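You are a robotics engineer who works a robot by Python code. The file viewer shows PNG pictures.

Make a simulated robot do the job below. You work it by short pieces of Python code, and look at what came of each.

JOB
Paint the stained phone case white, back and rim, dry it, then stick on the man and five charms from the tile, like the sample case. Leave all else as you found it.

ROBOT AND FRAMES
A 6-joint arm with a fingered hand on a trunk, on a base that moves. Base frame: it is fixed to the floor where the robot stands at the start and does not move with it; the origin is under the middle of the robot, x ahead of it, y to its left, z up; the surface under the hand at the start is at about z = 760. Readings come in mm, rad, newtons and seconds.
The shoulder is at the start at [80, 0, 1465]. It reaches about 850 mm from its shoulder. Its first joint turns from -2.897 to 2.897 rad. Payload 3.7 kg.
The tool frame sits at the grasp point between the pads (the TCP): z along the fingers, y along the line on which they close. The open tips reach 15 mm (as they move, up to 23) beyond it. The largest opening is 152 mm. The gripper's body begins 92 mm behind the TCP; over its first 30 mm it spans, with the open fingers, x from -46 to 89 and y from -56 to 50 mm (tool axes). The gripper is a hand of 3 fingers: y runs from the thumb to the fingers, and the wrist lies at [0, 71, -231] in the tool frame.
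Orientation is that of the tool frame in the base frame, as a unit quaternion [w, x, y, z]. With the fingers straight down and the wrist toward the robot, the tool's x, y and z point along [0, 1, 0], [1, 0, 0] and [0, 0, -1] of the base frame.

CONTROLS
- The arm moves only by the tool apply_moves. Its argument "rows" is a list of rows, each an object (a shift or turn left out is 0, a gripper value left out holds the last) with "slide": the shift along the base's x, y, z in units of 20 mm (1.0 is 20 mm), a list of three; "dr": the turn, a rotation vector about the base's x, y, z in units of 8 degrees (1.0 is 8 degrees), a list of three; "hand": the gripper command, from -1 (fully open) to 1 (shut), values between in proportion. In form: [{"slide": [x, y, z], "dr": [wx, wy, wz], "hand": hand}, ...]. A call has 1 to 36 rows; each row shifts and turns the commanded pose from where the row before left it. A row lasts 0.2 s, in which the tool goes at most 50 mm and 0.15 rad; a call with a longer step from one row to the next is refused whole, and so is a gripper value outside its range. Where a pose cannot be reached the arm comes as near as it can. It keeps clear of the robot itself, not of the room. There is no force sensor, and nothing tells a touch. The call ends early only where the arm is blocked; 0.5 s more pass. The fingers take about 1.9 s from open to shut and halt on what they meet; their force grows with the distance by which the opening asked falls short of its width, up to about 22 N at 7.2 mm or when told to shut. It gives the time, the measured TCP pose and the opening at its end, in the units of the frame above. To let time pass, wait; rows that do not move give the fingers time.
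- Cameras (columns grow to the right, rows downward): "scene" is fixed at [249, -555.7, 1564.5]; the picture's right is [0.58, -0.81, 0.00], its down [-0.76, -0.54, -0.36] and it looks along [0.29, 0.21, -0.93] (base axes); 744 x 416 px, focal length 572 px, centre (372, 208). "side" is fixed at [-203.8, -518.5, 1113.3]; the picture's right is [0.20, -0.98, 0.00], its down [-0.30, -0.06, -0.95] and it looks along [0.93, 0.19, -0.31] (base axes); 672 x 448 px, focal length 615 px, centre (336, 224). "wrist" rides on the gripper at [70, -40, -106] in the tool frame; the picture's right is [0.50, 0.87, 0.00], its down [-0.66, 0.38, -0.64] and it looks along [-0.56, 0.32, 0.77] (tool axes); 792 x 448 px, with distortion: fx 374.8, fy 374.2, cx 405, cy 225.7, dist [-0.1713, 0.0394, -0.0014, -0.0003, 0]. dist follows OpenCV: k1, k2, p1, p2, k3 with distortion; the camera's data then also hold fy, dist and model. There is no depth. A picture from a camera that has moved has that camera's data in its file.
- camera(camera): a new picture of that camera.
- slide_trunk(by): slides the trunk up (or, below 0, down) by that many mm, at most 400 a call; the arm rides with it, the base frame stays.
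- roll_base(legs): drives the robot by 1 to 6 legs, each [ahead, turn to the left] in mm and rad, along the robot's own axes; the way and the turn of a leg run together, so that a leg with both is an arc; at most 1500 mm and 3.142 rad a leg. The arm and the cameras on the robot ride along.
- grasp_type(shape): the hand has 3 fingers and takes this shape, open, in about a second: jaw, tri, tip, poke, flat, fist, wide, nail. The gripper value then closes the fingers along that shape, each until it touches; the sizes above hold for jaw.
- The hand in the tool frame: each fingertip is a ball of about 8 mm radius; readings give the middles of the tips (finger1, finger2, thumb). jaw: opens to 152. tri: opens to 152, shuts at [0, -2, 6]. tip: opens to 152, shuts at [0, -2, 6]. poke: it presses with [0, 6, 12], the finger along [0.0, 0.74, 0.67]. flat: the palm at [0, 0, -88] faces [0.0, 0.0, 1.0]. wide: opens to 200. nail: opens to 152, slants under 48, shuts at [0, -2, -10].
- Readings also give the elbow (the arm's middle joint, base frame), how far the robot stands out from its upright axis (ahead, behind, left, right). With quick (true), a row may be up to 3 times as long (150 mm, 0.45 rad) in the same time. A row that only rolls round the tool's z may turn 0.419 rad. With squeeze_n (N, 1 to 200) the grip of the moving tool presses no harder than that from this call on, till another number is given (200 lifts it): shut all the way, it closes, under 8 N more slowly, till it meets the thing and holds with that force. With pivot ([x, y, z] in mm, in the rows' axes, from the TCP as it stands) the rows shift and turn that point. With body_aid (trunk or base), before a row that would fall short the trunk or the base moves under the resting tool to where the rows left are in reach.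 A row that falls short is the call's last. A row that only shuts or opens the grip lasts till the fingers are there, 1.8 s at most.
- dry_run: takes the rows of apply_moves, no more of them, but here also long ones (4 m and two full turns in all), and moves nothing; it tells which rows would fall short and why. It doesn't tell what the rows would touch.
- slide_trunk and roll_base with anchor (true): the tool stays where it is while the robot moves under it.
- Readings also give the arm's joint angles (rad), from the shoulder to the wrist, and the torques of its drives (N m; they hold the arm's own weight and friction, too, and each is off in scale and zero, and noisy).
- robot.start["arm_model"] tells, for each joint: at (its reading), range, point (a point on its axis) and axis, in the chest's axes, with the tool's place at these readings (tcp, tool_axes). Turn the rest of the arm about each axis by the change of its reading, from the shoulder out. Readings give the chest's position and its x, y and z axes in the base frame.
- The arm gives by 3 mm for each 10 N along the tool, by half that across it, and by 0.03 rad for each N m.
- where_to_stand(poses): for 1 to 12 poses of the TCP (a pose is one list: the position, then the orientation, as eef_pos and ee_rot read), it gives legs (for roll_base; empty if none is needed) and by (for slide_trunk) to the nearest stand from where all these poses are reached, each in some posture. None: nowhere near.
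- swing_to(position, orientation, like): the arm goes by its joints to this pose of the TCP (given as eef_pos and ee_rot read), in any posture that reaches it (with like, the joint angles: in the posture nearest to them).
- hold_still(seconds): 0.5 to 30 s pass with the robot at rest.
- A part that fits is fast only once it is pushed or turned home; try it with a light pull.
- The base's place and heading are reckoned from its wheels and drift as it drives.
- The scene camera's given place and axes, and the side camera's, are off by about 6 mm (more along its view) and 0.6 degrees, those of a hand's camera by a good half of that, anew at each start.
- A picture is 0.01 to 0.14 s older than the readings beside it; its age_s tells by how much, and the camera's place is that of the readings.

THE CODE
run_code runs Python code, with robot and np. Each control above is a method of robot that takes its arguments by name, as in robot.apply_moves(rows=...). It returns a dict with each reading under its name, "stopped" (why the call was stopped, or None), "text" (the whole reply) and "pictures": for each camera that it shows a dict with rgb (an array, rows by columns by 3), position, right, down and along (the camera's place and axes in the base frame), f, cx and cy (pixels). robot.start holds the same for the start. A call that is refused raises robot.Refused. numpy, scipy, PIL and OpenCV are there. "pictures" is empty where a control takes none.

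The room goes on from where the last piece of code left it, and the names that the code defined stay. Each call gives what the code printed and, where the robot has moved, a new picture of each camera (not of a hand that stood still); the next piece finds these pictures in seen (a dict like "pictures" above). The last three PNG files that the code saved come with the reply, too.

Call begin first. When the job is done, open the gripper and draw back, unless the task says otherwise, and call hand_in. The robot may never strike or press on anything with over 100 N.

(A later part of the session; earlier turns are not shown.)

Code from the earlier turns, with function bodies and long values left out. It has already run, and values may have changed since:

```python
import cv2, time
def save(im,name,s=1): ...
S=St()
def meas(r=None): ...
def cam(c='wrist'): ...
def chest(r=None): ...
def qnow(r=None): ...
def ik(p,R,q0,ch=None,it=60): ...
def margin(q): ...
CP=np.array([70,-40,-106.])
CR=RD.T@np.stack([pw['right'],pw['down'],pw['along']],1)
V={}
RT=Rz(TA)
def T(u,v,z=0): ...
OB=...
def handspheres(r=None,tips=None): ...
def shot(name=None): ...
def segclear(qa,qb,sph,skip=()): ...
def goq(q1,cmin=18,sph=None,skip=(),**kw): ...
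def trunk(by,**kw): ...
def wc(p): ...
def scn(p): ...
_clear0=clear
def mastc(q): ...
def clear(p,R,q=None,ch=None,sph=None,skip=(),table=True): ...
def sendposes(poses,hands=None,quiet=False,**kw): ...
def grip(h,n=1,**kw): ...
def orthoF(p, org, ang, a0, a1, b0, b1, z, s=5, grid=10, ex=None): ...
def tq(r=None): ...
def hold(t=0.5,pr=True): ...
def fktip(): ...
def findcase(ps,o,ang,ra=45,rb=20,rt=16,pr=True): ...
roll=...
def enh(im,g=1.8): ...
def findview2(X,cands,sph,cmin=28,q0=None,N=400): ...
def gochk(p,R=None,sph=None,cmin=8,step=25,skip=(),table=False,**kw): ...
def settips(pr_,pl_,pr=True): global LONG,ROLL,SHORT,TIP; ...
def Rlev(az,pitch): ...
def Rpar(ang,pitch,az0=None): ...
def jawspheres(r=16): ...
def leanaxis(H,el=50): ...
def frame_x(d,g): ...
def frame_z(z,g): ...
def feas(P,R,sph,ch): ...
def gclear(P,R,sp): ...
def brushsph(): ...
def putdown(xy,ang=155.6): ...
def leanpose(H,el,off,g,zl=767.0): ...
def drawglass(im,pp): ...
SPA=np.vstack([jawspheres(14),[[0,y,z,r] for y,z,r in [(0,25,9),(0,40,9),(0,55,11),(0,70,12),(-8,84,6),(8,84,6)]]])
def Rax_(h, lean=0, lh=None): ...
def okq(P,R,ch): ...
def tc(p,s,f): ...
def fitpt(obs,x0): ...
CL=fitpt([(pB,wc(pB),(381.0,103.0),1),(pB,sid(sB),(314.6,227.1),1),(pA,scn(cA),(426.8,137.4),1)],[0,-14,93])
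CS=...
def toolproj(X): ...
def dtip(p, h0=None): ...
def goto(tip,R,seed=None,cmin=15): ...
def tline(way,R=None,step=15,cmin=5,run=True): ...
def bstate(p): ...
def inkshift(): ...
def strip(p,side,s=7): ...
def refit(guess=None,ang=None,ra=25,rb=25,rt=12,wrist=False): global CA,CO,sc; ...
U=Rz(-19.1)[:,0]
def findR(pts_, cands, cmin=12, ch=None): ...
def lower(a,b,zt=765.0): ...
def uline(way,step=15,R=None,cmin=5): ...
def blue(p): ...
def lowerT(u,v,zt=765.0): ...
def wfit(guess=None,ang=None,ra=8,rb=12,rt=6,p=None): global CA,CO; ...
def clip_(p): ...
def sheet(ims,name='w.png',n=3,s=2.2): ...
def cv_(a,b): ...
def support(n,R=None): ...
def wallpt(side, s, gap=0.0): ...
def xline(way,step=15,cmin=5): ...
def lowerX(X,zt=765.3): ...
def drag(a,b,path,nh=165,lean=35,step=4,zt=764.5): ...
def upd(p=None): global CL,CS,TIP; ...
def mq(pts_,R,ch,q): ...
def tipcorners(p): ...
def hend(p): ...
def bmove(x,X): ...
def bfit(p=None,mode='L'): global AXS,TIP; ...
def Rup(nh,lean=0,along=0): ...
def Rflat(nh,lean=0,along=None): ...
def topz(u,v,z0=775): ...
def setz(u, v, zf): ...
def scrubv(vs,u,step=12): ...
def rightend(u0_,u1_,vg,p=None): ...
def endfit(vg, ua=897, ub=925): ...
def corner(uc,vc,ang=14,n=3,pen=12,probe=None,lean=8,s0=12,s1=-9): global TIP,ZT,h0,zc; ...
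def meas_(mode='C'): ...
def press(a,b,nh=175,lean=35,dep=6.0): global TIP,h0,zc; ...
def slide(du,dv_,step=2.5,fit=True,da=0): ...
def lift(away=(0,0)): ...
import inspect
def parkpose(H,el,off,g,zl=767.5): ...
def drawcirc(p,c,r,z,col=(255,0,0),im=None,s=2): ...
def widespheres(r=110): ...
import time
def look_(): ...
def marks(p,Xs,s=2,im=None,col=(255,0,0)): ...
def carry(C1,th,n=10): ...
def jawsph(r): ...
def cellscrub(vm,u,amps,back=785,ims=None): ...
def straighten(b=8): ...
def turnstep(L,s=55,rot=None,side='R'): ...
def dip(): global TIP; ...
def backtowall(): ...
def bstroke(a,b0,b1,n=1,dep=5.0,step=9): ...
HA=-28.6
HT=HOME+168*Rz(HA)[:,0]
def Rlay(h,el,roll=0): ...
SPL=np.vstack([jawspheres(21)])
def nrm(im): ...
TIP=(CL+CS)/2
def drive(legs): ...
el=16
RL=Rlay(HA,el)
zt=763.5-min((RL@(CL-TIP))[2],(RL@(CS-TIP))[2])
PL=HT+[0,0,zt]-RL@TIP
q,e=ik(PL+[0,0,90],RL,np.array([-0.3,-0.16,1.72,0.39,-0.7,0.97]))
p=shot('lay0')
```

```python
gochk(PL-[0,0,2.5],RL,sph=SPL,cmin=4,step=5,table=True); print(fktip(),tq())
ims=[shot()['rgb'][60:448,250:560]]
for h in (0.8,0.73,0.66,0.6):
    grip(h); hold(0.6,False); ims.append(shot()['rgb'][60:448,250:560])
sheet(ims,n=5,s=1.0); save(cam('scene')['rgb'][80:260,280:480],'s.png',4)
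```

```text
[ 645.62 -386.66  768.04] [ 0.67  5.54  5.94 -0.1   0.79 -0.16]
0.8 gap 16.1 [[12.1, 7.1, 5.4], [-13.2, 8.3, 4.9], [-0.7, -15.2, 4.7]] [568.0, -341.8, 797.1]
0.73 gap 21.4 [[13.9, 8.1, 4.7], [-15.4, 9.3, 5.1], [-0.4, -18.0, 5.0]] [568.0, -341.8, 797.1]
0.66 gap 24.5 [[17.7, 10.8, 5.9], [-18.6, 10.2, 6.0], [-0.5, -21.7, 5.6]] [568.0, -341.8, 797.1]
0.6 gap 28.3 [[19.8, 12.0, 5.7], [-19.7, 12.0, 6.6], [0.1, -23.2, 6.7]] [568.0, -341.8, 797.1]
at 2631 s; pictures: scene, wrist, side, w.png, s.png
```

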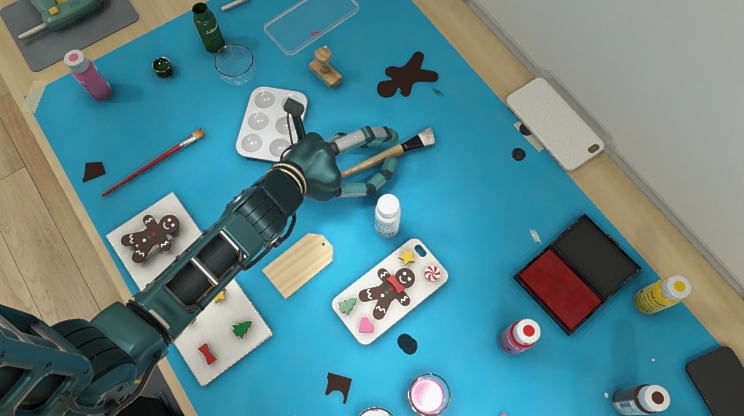

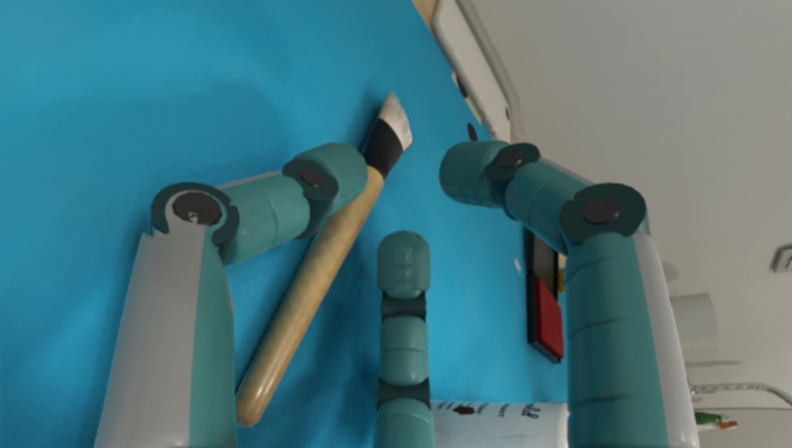

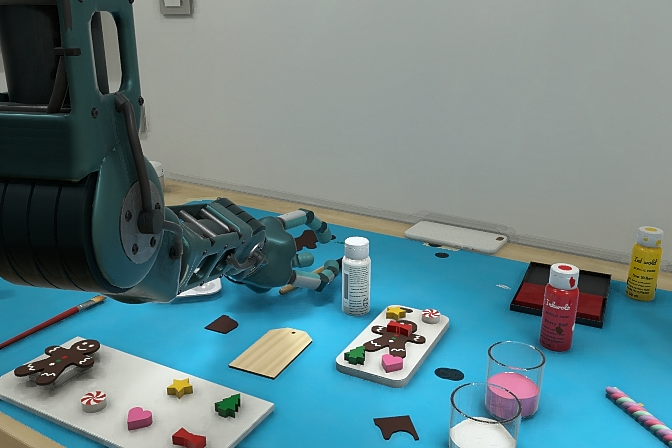

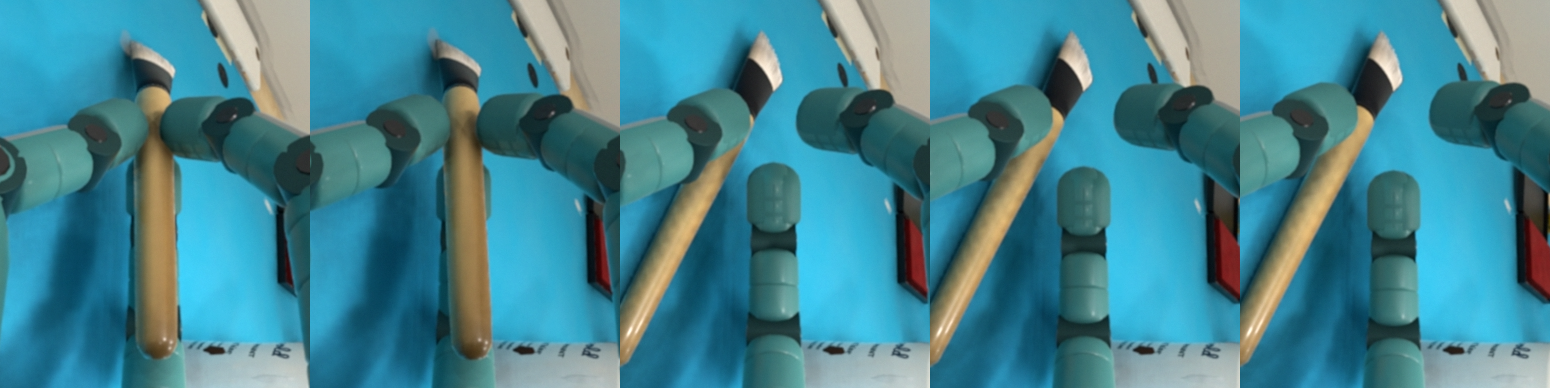

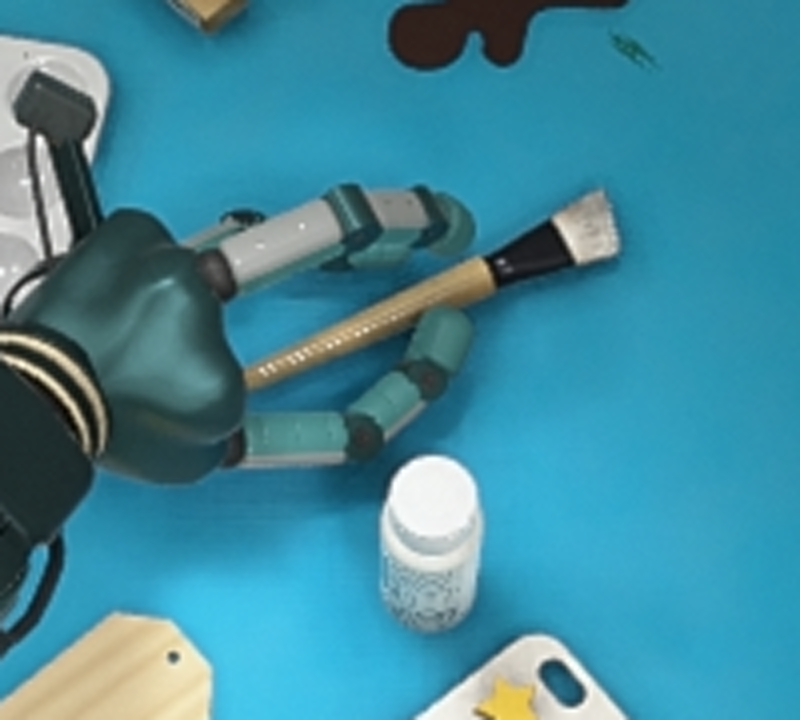

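```python
gochk(S.p+[0,0,100],sph=jawspheres(24),cmin=3,step=15,table=True)
OB['brush1']=(540,-329,45,774); OB['brush2']=(610,-367,45,774)
# a neutral pose high over the free part of the mat
q,e=ik(T(700,-100,960),Rax_(190),np.array([-0.24,0.37,1.76,-0.75,-1.6,-1.78])); print(q,e); assert e<1e-3
goq(q,quiet=True)
sc=cam('scene'); s0=robot.start['pictures']['scene']
save(np.vstack([s0['rgb'],sc['rgb']]),'s.png',1.8)
```

```text
[-0.41  0.7   1.36 -0.74 -1.88 -1.97] 7.703909129921715e-07
at 2640 s; pictures: scene, wrist, side, s.png
```

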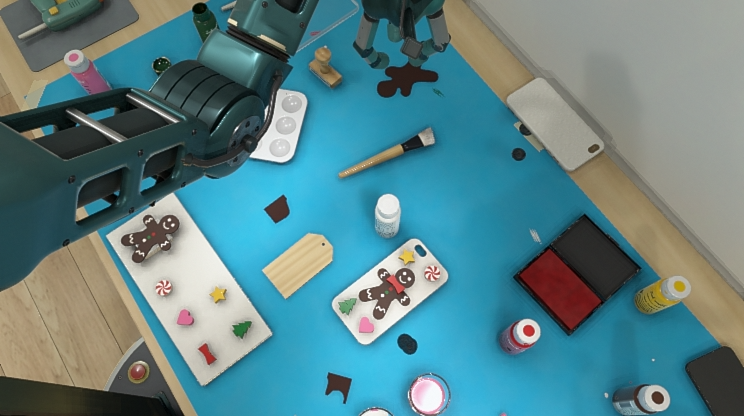

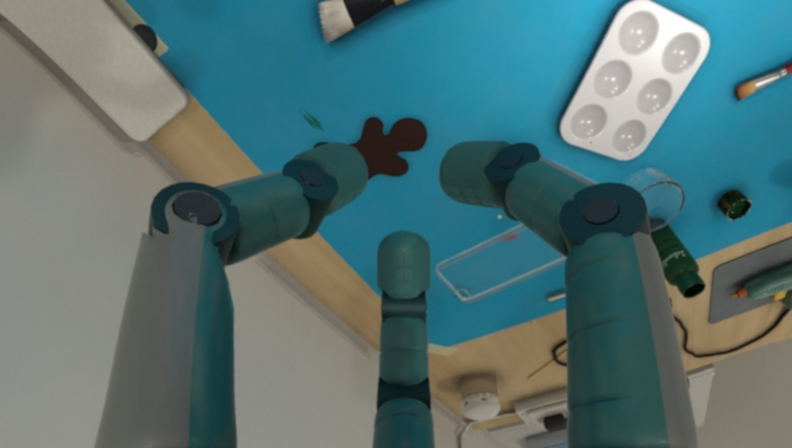

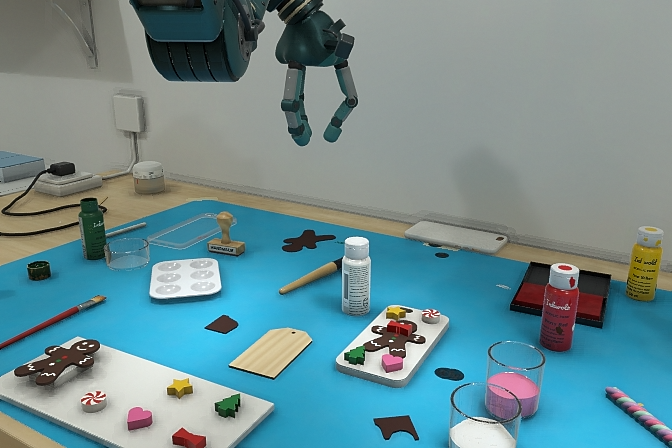

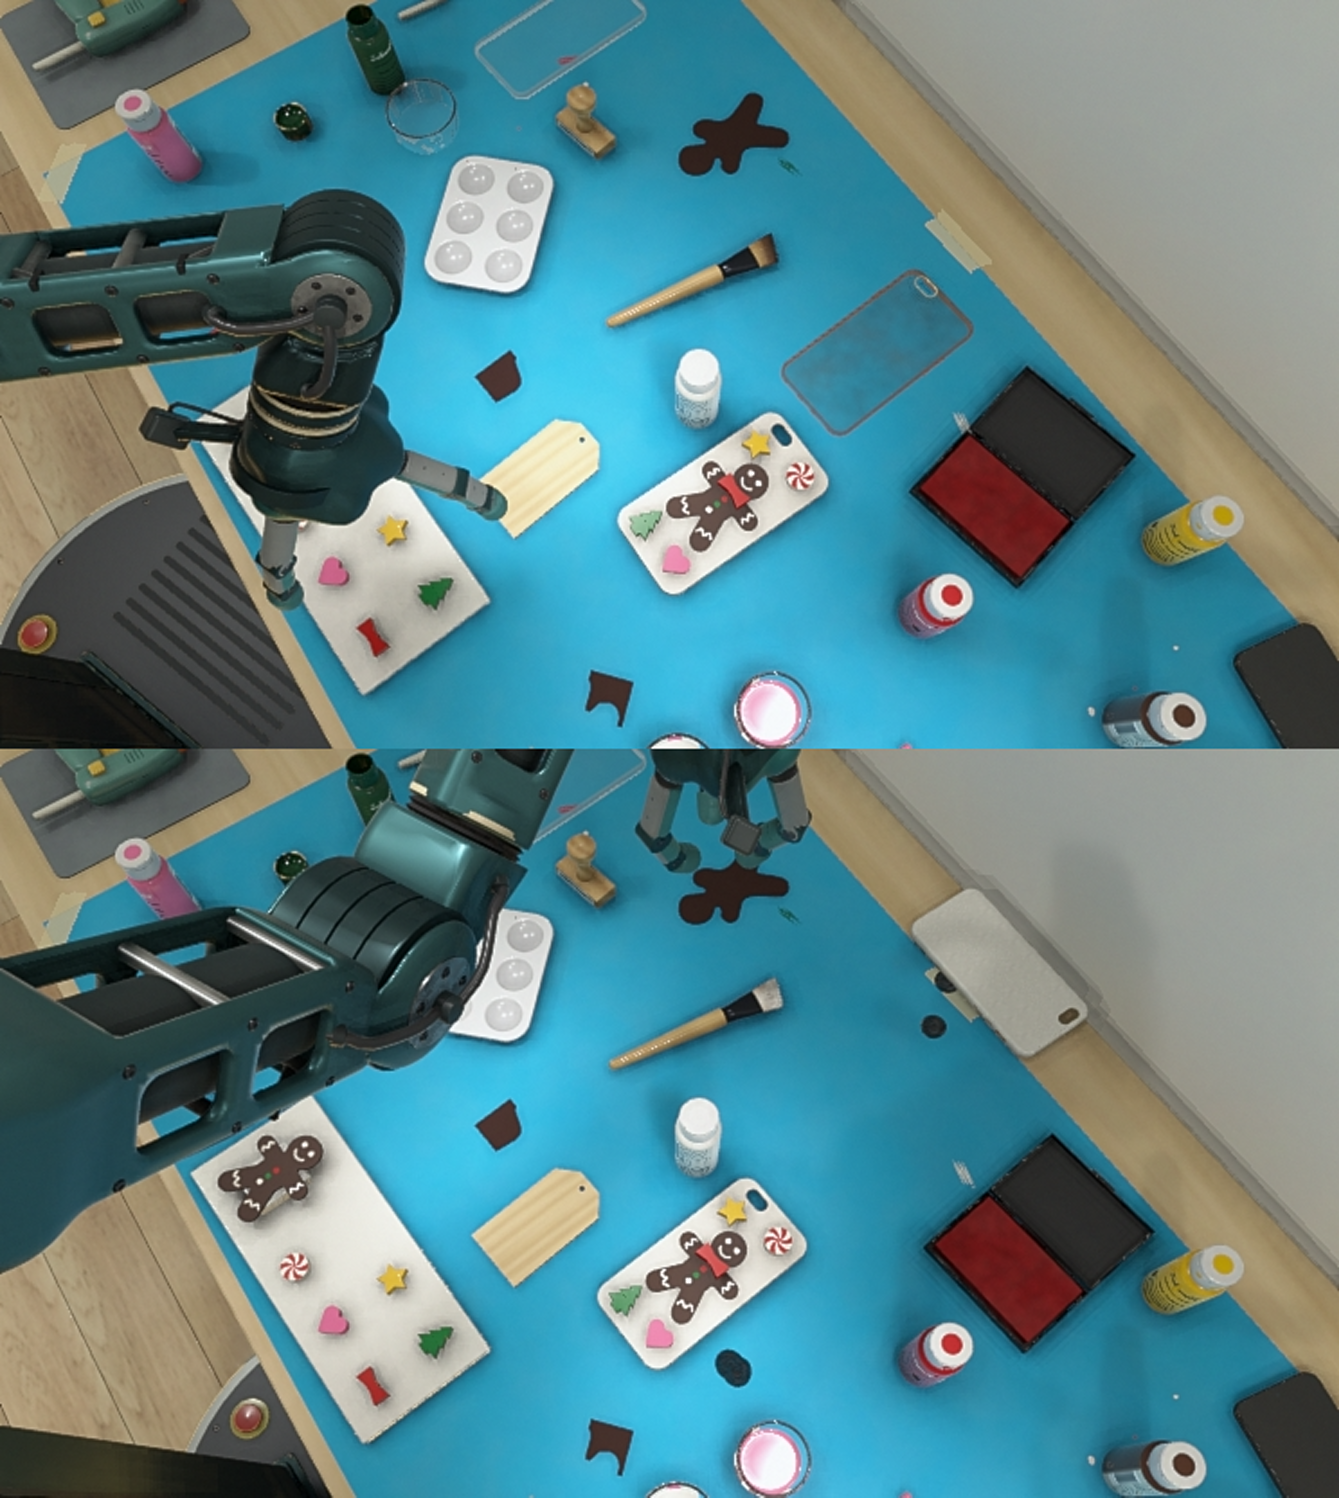

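```python
s0c=scn(s0); s1c=scn(sc)
o0=orthoF(s0c,T(0,-430,0),-19.1,660,870,-100,100,772,3.5); o1=orthoF(s1c,T(0,-430,0),-19.1,660,870,-100,100,772,3.5)
save(enh(np.hstack([o0,o1]),1.3),'o.png')
print(findcase([s0c],np.r_[427.7,-473.8,0],-20.3,ra=6,rb=6,rt=3),findcase([s1c],np.r_[403.9,-469.9,0],-16.2,ra=6,rb=6,rt=3))
print(findcase([s0c],np.r_[610,-508,0],-17,ra=9,rb=9,rt=4))
```

```text
coarse 21.6 [ 425.77 -474.69] -21.3
case [ 427.6  -473.85] -20.35 grow 1.51 n 140 mad 0.1
coarse 21.6 [ 402.04 -470.92] -17.2
case [ 403.87 -470.06] -16.38 grow 1.56 n 140 mad 0.07
(array([ 427.6 , -473.85,    0.  ]), np.float64(-20.354494000697304)) (array([ 403.87, -470.06,    0.  ]), np.float64(-16.375303209159835))
coarse 38.5 [ 610. -508.] -17.0
case [ 609.28 -507.59] -17.01 grow 0.64 n 140 mad 0.43
(array([ 609.28, -507.59,    0.  ]), np.float64(-17.01190670417927))
at 2640 s; pictures: o.png
```

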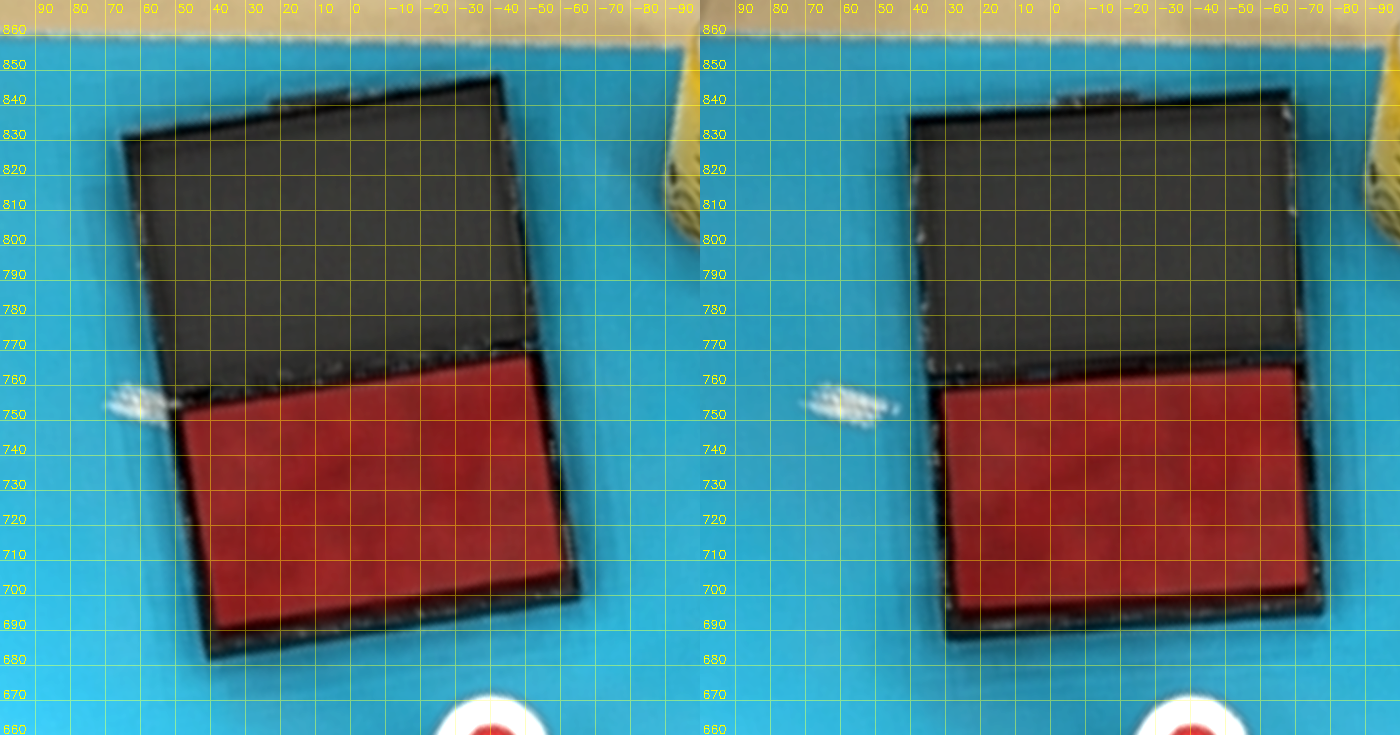

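```python
print(list(V.keys()), CP, CR)
for k in ('t1','t2'): save(V[k],k+'.png',1.5); print(k,V[k]['position'])
```

```text
['left', 'scene0', 'side0', 'right', 'body', 'under', 'm0', 'scene1', 'side1', 'c0', 'c1', 'c2', 'c3', 'c4', 'c5', 't1', 't2', 'b0', 'g1', 'g2', 'b1', 'bg0', 'bg1', 'b2', 'bg2', 'bg3', 'bg4', 'h1', 'h1s', 'h1c', 'h2', 'h2s', 'd0', 'r0', 'r1', 'r2', 'tref', 'v1', 'sA', 'sB', 'sC', 'sD', 'sE', 'sF', 'f0', 'f1', 'f2', 'f3', 'f4', 'f5', 'f6', 'fw1', 'm1', 'e0', 'g0', 'd1', 'd2', 'n1', 'l1', 'l2', 'l3', 'l4', 'l5', 'l6', 'l7', 'a1', 'c1a', 'c1b', 'k0', 'w0', 'w1', 'w2', 'w3', 'u1', 'mv0', 'mv1', 'x1', 'dp0', 'x2', 'pk0', 'pk1', 'pk2', 'pk3', 'wp0', 'wp1', 'wp2', 'wp3', 'wp4', 'wp5', 'jp0', 'jp1', 'pk4', 'pk5', 'pk6', 'pk7', 'dry0', 'lay0'] [  70.  -40. -106.] [[ 0.5  -0.66 -0.56]
 [ 0.87  0.38  0.32]
 [-0.   -0.64  0.77]]
t1 [ 296.4 -230.   962. ]
t2 [ 321.8 -278.5  903.9]
at 2640 s; pictures: t1.png, t2.png
```

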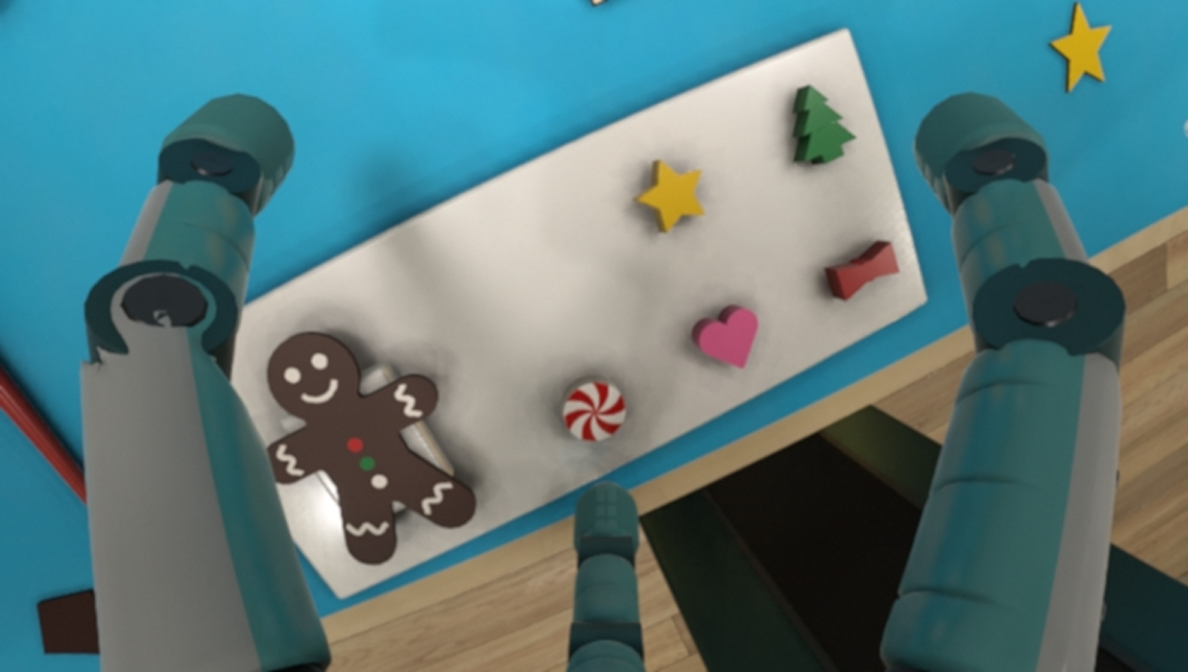

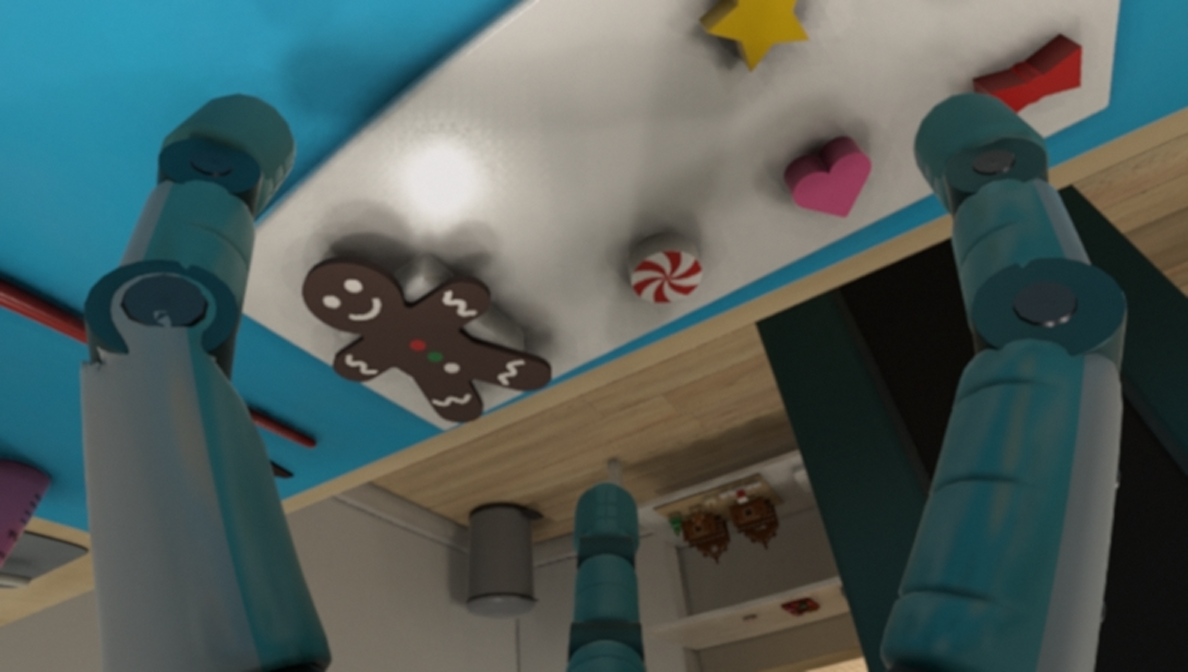

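```python
grip(-1); hold(0.5,False); sph=handspheres()
SO=np.array([403.87,-470.06,0]); SA=-16.3
X=SO+[0,0,772]
def viewof(X,c,name,pix=None,cmin=22,N=500):
    o=findview2(X,[np.array(c,float)],sph,cmin=cmin,N=N)
    if pix is not None: o=[t for t in o if (t[3],t[4]) in pix]
    assert o,'no view'; t=o[0]; print(t); goq(t[1],quiet=True,cmin=15); hold(0.5,False); return shot(name)
for nm,c in (('sm1',X+[0,0,200]),('sm2',X+[-70,20,185]),('sm3',X+[30,-70,190])):
    try: p=viewof(X,c,nm,pix=[(-0.1,-0.4)]); save(p,nm+'.png',1.5)
    except Exception as e: print(nm,e)
```

```text
-1 gap 150.5 [[73.2, 41.8, 6.0], [-73.7, 41.9, 5.3], [-0.1, -84.9, 5.7]] [629.4, -324.0, 960.7]
(np.float64(1.09), array([-0.27,  0.02,  1.92, -0.77, -1.58, -2.51]), array([ 403.87, -470.06,  972.  ]), -0.1, -0.4, (29.3, 'white', 10))
(np.float64(0.6), array([-0.35, -0.21,  2.07, -0.94, -1.46, -2.03]), array([ 333.87, -450.06,  957.  ]), -0.1, -0.4, (33.5, 'white', 7))
(np.float64(1.25), array([ 0.04,  0.19,  1.86, -0.31, -1.7 , -2.9 ]), array([ 433.87, -540.06,  962.  ]), -0.1, -0.4, (22.9, 'white', 8))
at 2649 s; pictures: scene, wrist, side, sm1.png, sm2.png, sm3.png
```

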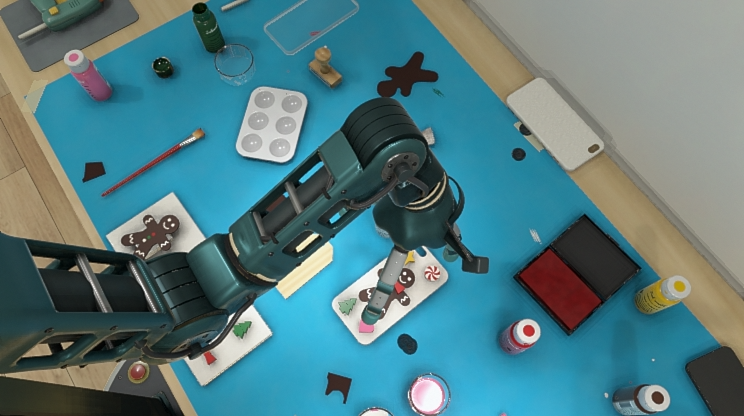

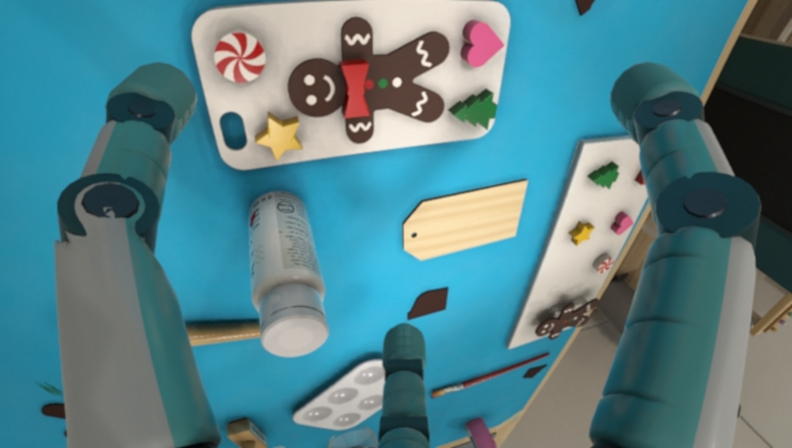

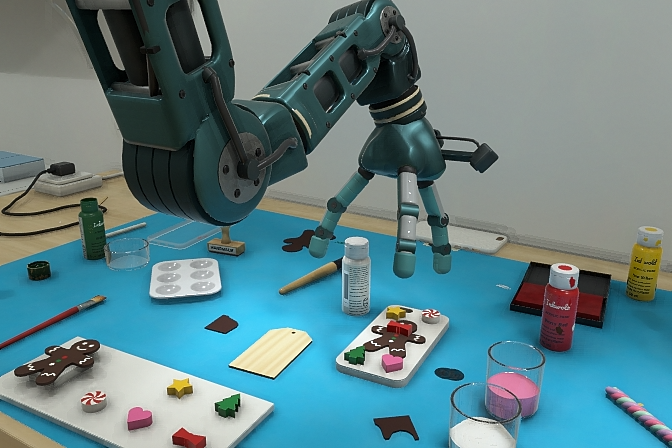

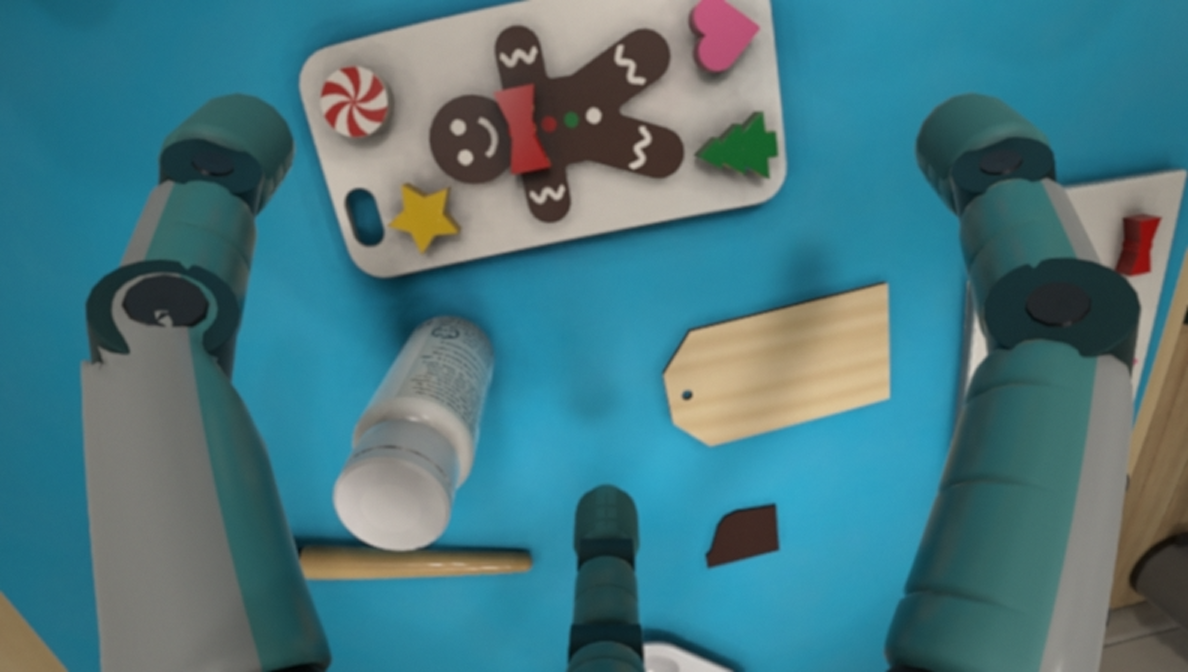

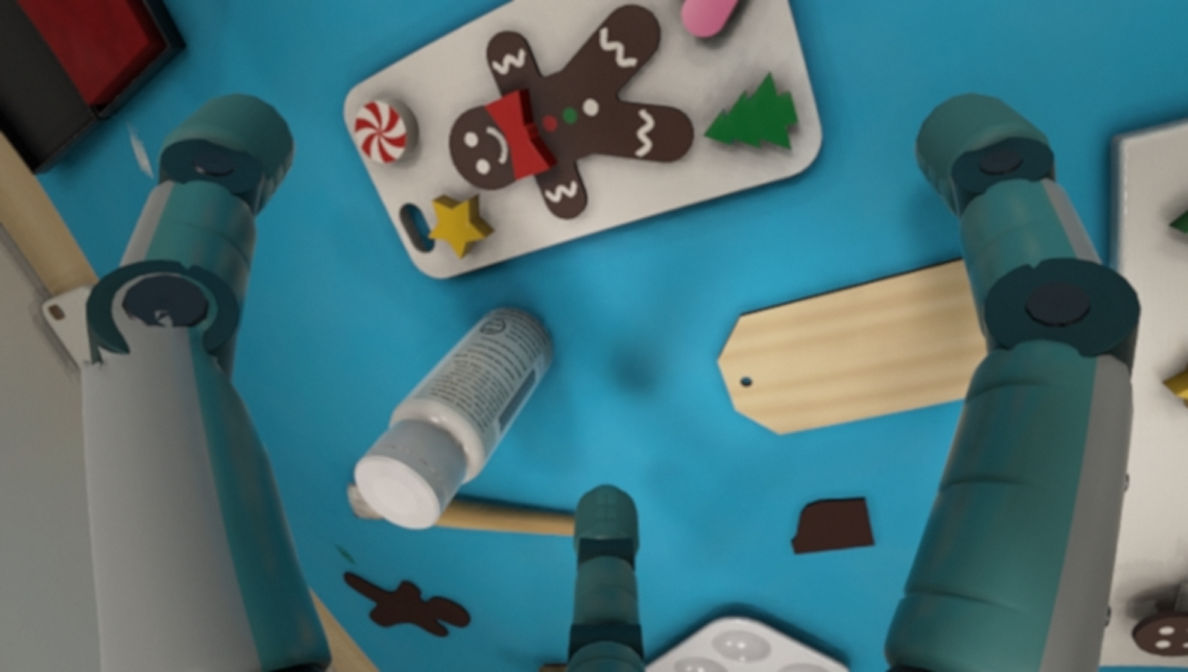

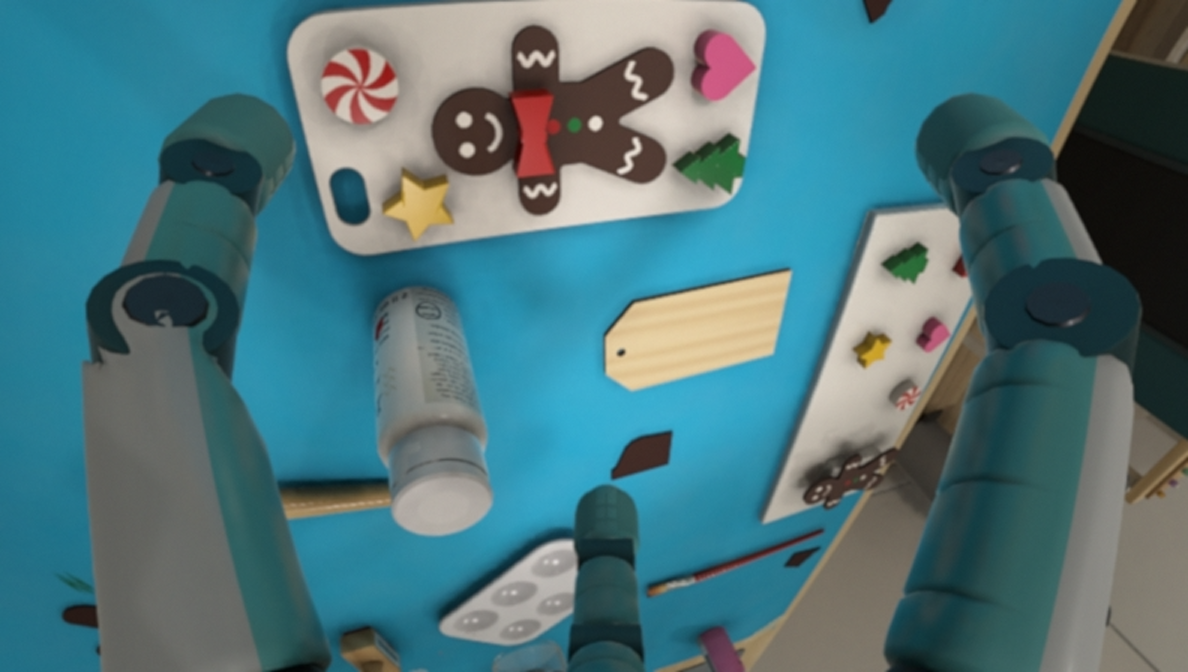

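```python
SM={}
for nm in ('sm1','sm2','sm3'):
    p=wc(V[nm]); c,a=findcase([p],SO,SA,ra=6,rb=6,rt=3); SM[nm]=(p,c,a)
def so(nm,z,s=6,g=10,box=(-85,85,-45,45)): p,c,a=SM[nm]; return orthoF(p,c,a,*box,z,s,g)
save(np.hstack([so(n,777.5) for n in SM]),'o.png')
# heights of the tops, from the agreement of the views
def agree(a,b,r,zs):
    out=[]
    for z in zs:
        I=[cv2.GaussianBlur(so(n,z,4,0,(a-r,a+r,b-r,b+r)).astype(np.float32),(0,0),1.5) for n in SM]
        I=[(i-i.mean((0,1)))/i.std() for i in I]; out.append((I[0]*I[1]).mean()+(I[0]*I[2]).mean()+(I[1]*I[2]).mean())
    return zs[int(np.argmax(out))],round(max(out)/3,2)
zs=np.arange(768,784,0.5)
print('candy',agree(60,-21,8,zs),'face',agree(26,0,8,zs),'buttons',agree(-10,0,8,zs),'leg',agree(-30,15,6,zs))
```

```text
coarse 22.5 [ 404.29 -468.62] -17.3
case [ 403.13 -468.99] -16.57 grow 1.73 n 116 mad 0.03
coarse 22.2 [ 407.17 -469.46] -18.3
case [ 405.09 -469.74] -16.41 grow 1.72 n 109 mad 0.1
coarse 25.8 [ 402.43 -469.64] -17.3
case [ 402.84 -470.52] -16.43 grow 1.32 n 107 mad 0.08
candy (np.float64(779.0), np.float32(0.65)) face (np.float64(772.5), np.float32(0.95)) buttons (np.float64(772.5), np.float32(0.93)) leg (np.float64(772.0), np.float32(0.95))
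at 2649 s; pictures: o.png
```

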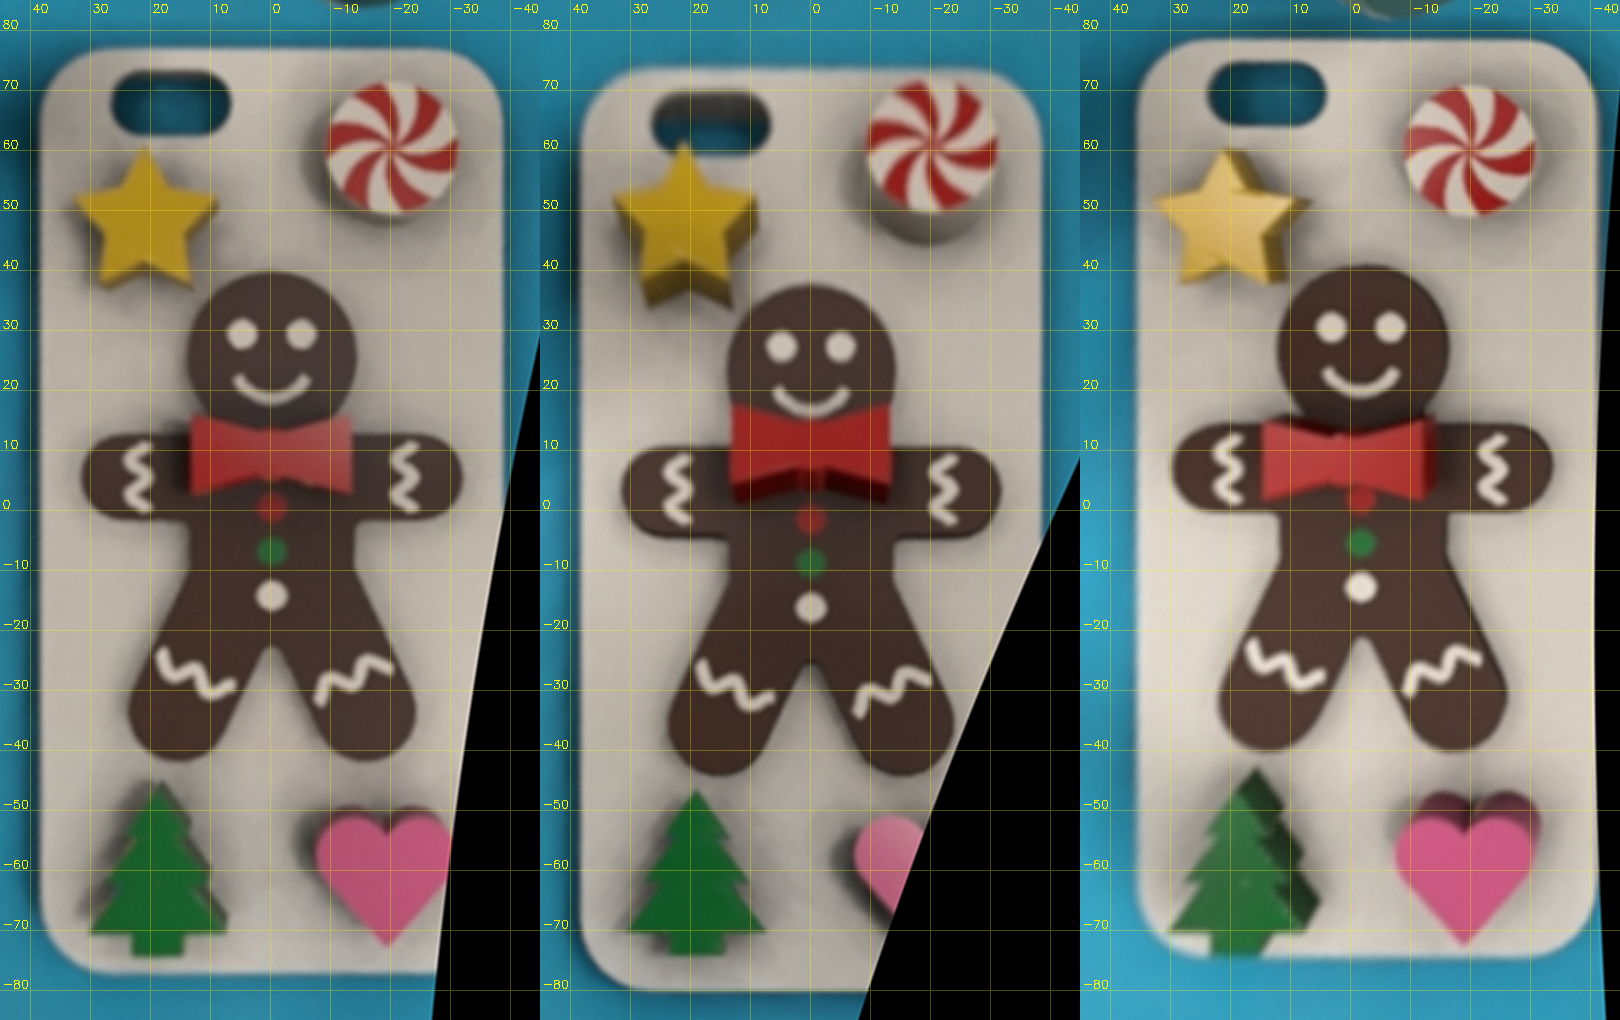

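```python
LAY={'candy':(60.5,-20.2),'star':(48.0,20.8),'tree':(-60.4,19.0),'heart':(-61.7,-19.2),'bow':(8.8,0.0),'man':(0.0,0.0)}
cp,cR=chest(); SPT=jawspheres(27)
def yawmap(P,ch,cmin=10):
    s=''
    for hx in range(0,360,15):
        R=Rax_(hx); best='.'
        for s_ in ([0,0.3,1.6,-0.6,-1.4,-2.0],[0,0.3,1.6,0.6,-1.4,2.0],[0.8,-0.3,2.0,0.6,-1.4,2.0],[-0.8,-0.3,2.0,-0.6,-1.4,-2.0],[0,0,2.0,0,-1.9,0]):
            q,e=ik(P,R,np.array(s_),ch,it=40)
            if e<1e-3 and margin(q)>0.08 and q[2]>0.35:
                q2,e2=ik(P+[0,0,45],R,q,ch,it=30)
                c=_clear0(P,R,q,ch,SPT,('man','ch1','ch2','brush1','brush2'),False)[0]
                if e2<1e-3 and margin(q2)>0.03 and c>cmin and mastc(q)>5: best='-' if q[5]<0 else '+'; break
        s+=best
    return s
print('hx     '+''.join(str(h//30%10) if h%30==0 else ' ' for h in range(0,360,15)))
t0=time.time()
for back in (0,60):
  for z in (1200,1280,1360,1440):
    ch=(np.r_[cp[:2],z]-back*U,cR)
    print(back,z,'man',yawmap(np.array([295,-145,780.]),ch),'bow',yawmap(np.array([190,-320,782.]),ch),'caseN',yawmap(np.array([550,-490,785.]),ch),'caseF',yawmap(np.array([662,-545,785.]),ch),round(time.time()-t0))
```

```text
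hx     0 1 2 3 4 5 6 7 8 9 0 1 
0 1200 man ........................ bow ........................ caseN ............----..++++.. caseF ............----..++++.. 14
0 1280 man ++...............----.++ bow ........................ caseN ..........------..+++++. caseF ..............--.+++.... 27
0 1360 man +++............------... bow .............----++++... caseN ..........------.+++++++ caseF ........................ 37
0 1440 man +++++........--------.++ bow .............----++++... caseN .............---.+++.... caseF ........................ 47
60 1200 man ........................ bow ........................ caseN ..........------..+++++. caseF ........................ 61
60 1280 man +...............----.+++ bow ........................ caseN ..........------..+++++. caseF ........................ 69
60 1360 man +++...........------.+++ bow ........................ caseN .............---.++++... caseF ........................ 75
60 1440 man ++++........--------.+++ bow ........................ caseN ........................ caseF ........................ 81
at 2649 s; pictures: none, as the robot has not moved
```

```python
q,e=ik(np.array([400,-330,900.]),Rax_(225),np.array([0,0.1,1.9,-0.5,-1.6,-2.5])); print(q,e); assert e<1e-3
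goq(q,quiet=True); trunk(1400-chest()[0][2])
for nm,X,c in (('tl1',[225,-295,772],[235,-295,965]),('tl2',[255,-170,775],[265,-175,970]),('tl3',[265,-140,775],[345,-190,935])):
    try: p=viewof(np.array(X,float),c,nm,pix=[(-0.1,-0.4)],cmin=25,N=600); save(p,nm+'.png',1.5)
    except Exception as e: print(nm,repr(e))
```

```text
[-0.39 -0.1   2.34 -0.51 -1.72 -2.51] 2.756291818531754e-07
trunk [48.1, -267.8, 1397.8] [399.4, -330.1, 962.3] None
(np.float64(1.55), array([-1.65, -0.47,  2.09, -0.76, -1.9 , -1.79]), array([ 235., -295.,  965.]), -0.1, -0.4, (34.7, 'ch1', 7))
(np.float64(0.38), array([-1.76, -0.2 ,  1.94, -0.79, -1.85, -1.96]), array([ 265., -175.,  970.]), -0.1, -0.4, (50.3, 'table', 7))
(np.float64(0.84), array([-1.14, -0.01,  1.8 , -0.32, -1.83, -2.18]), array([ 345., -190.,  935.]), -0.1, -0.4, (27.7, 'man', 14))
at 2659 s; pictures: scene, wrist, side, tl1.png, tl2.png, tl3.png
```

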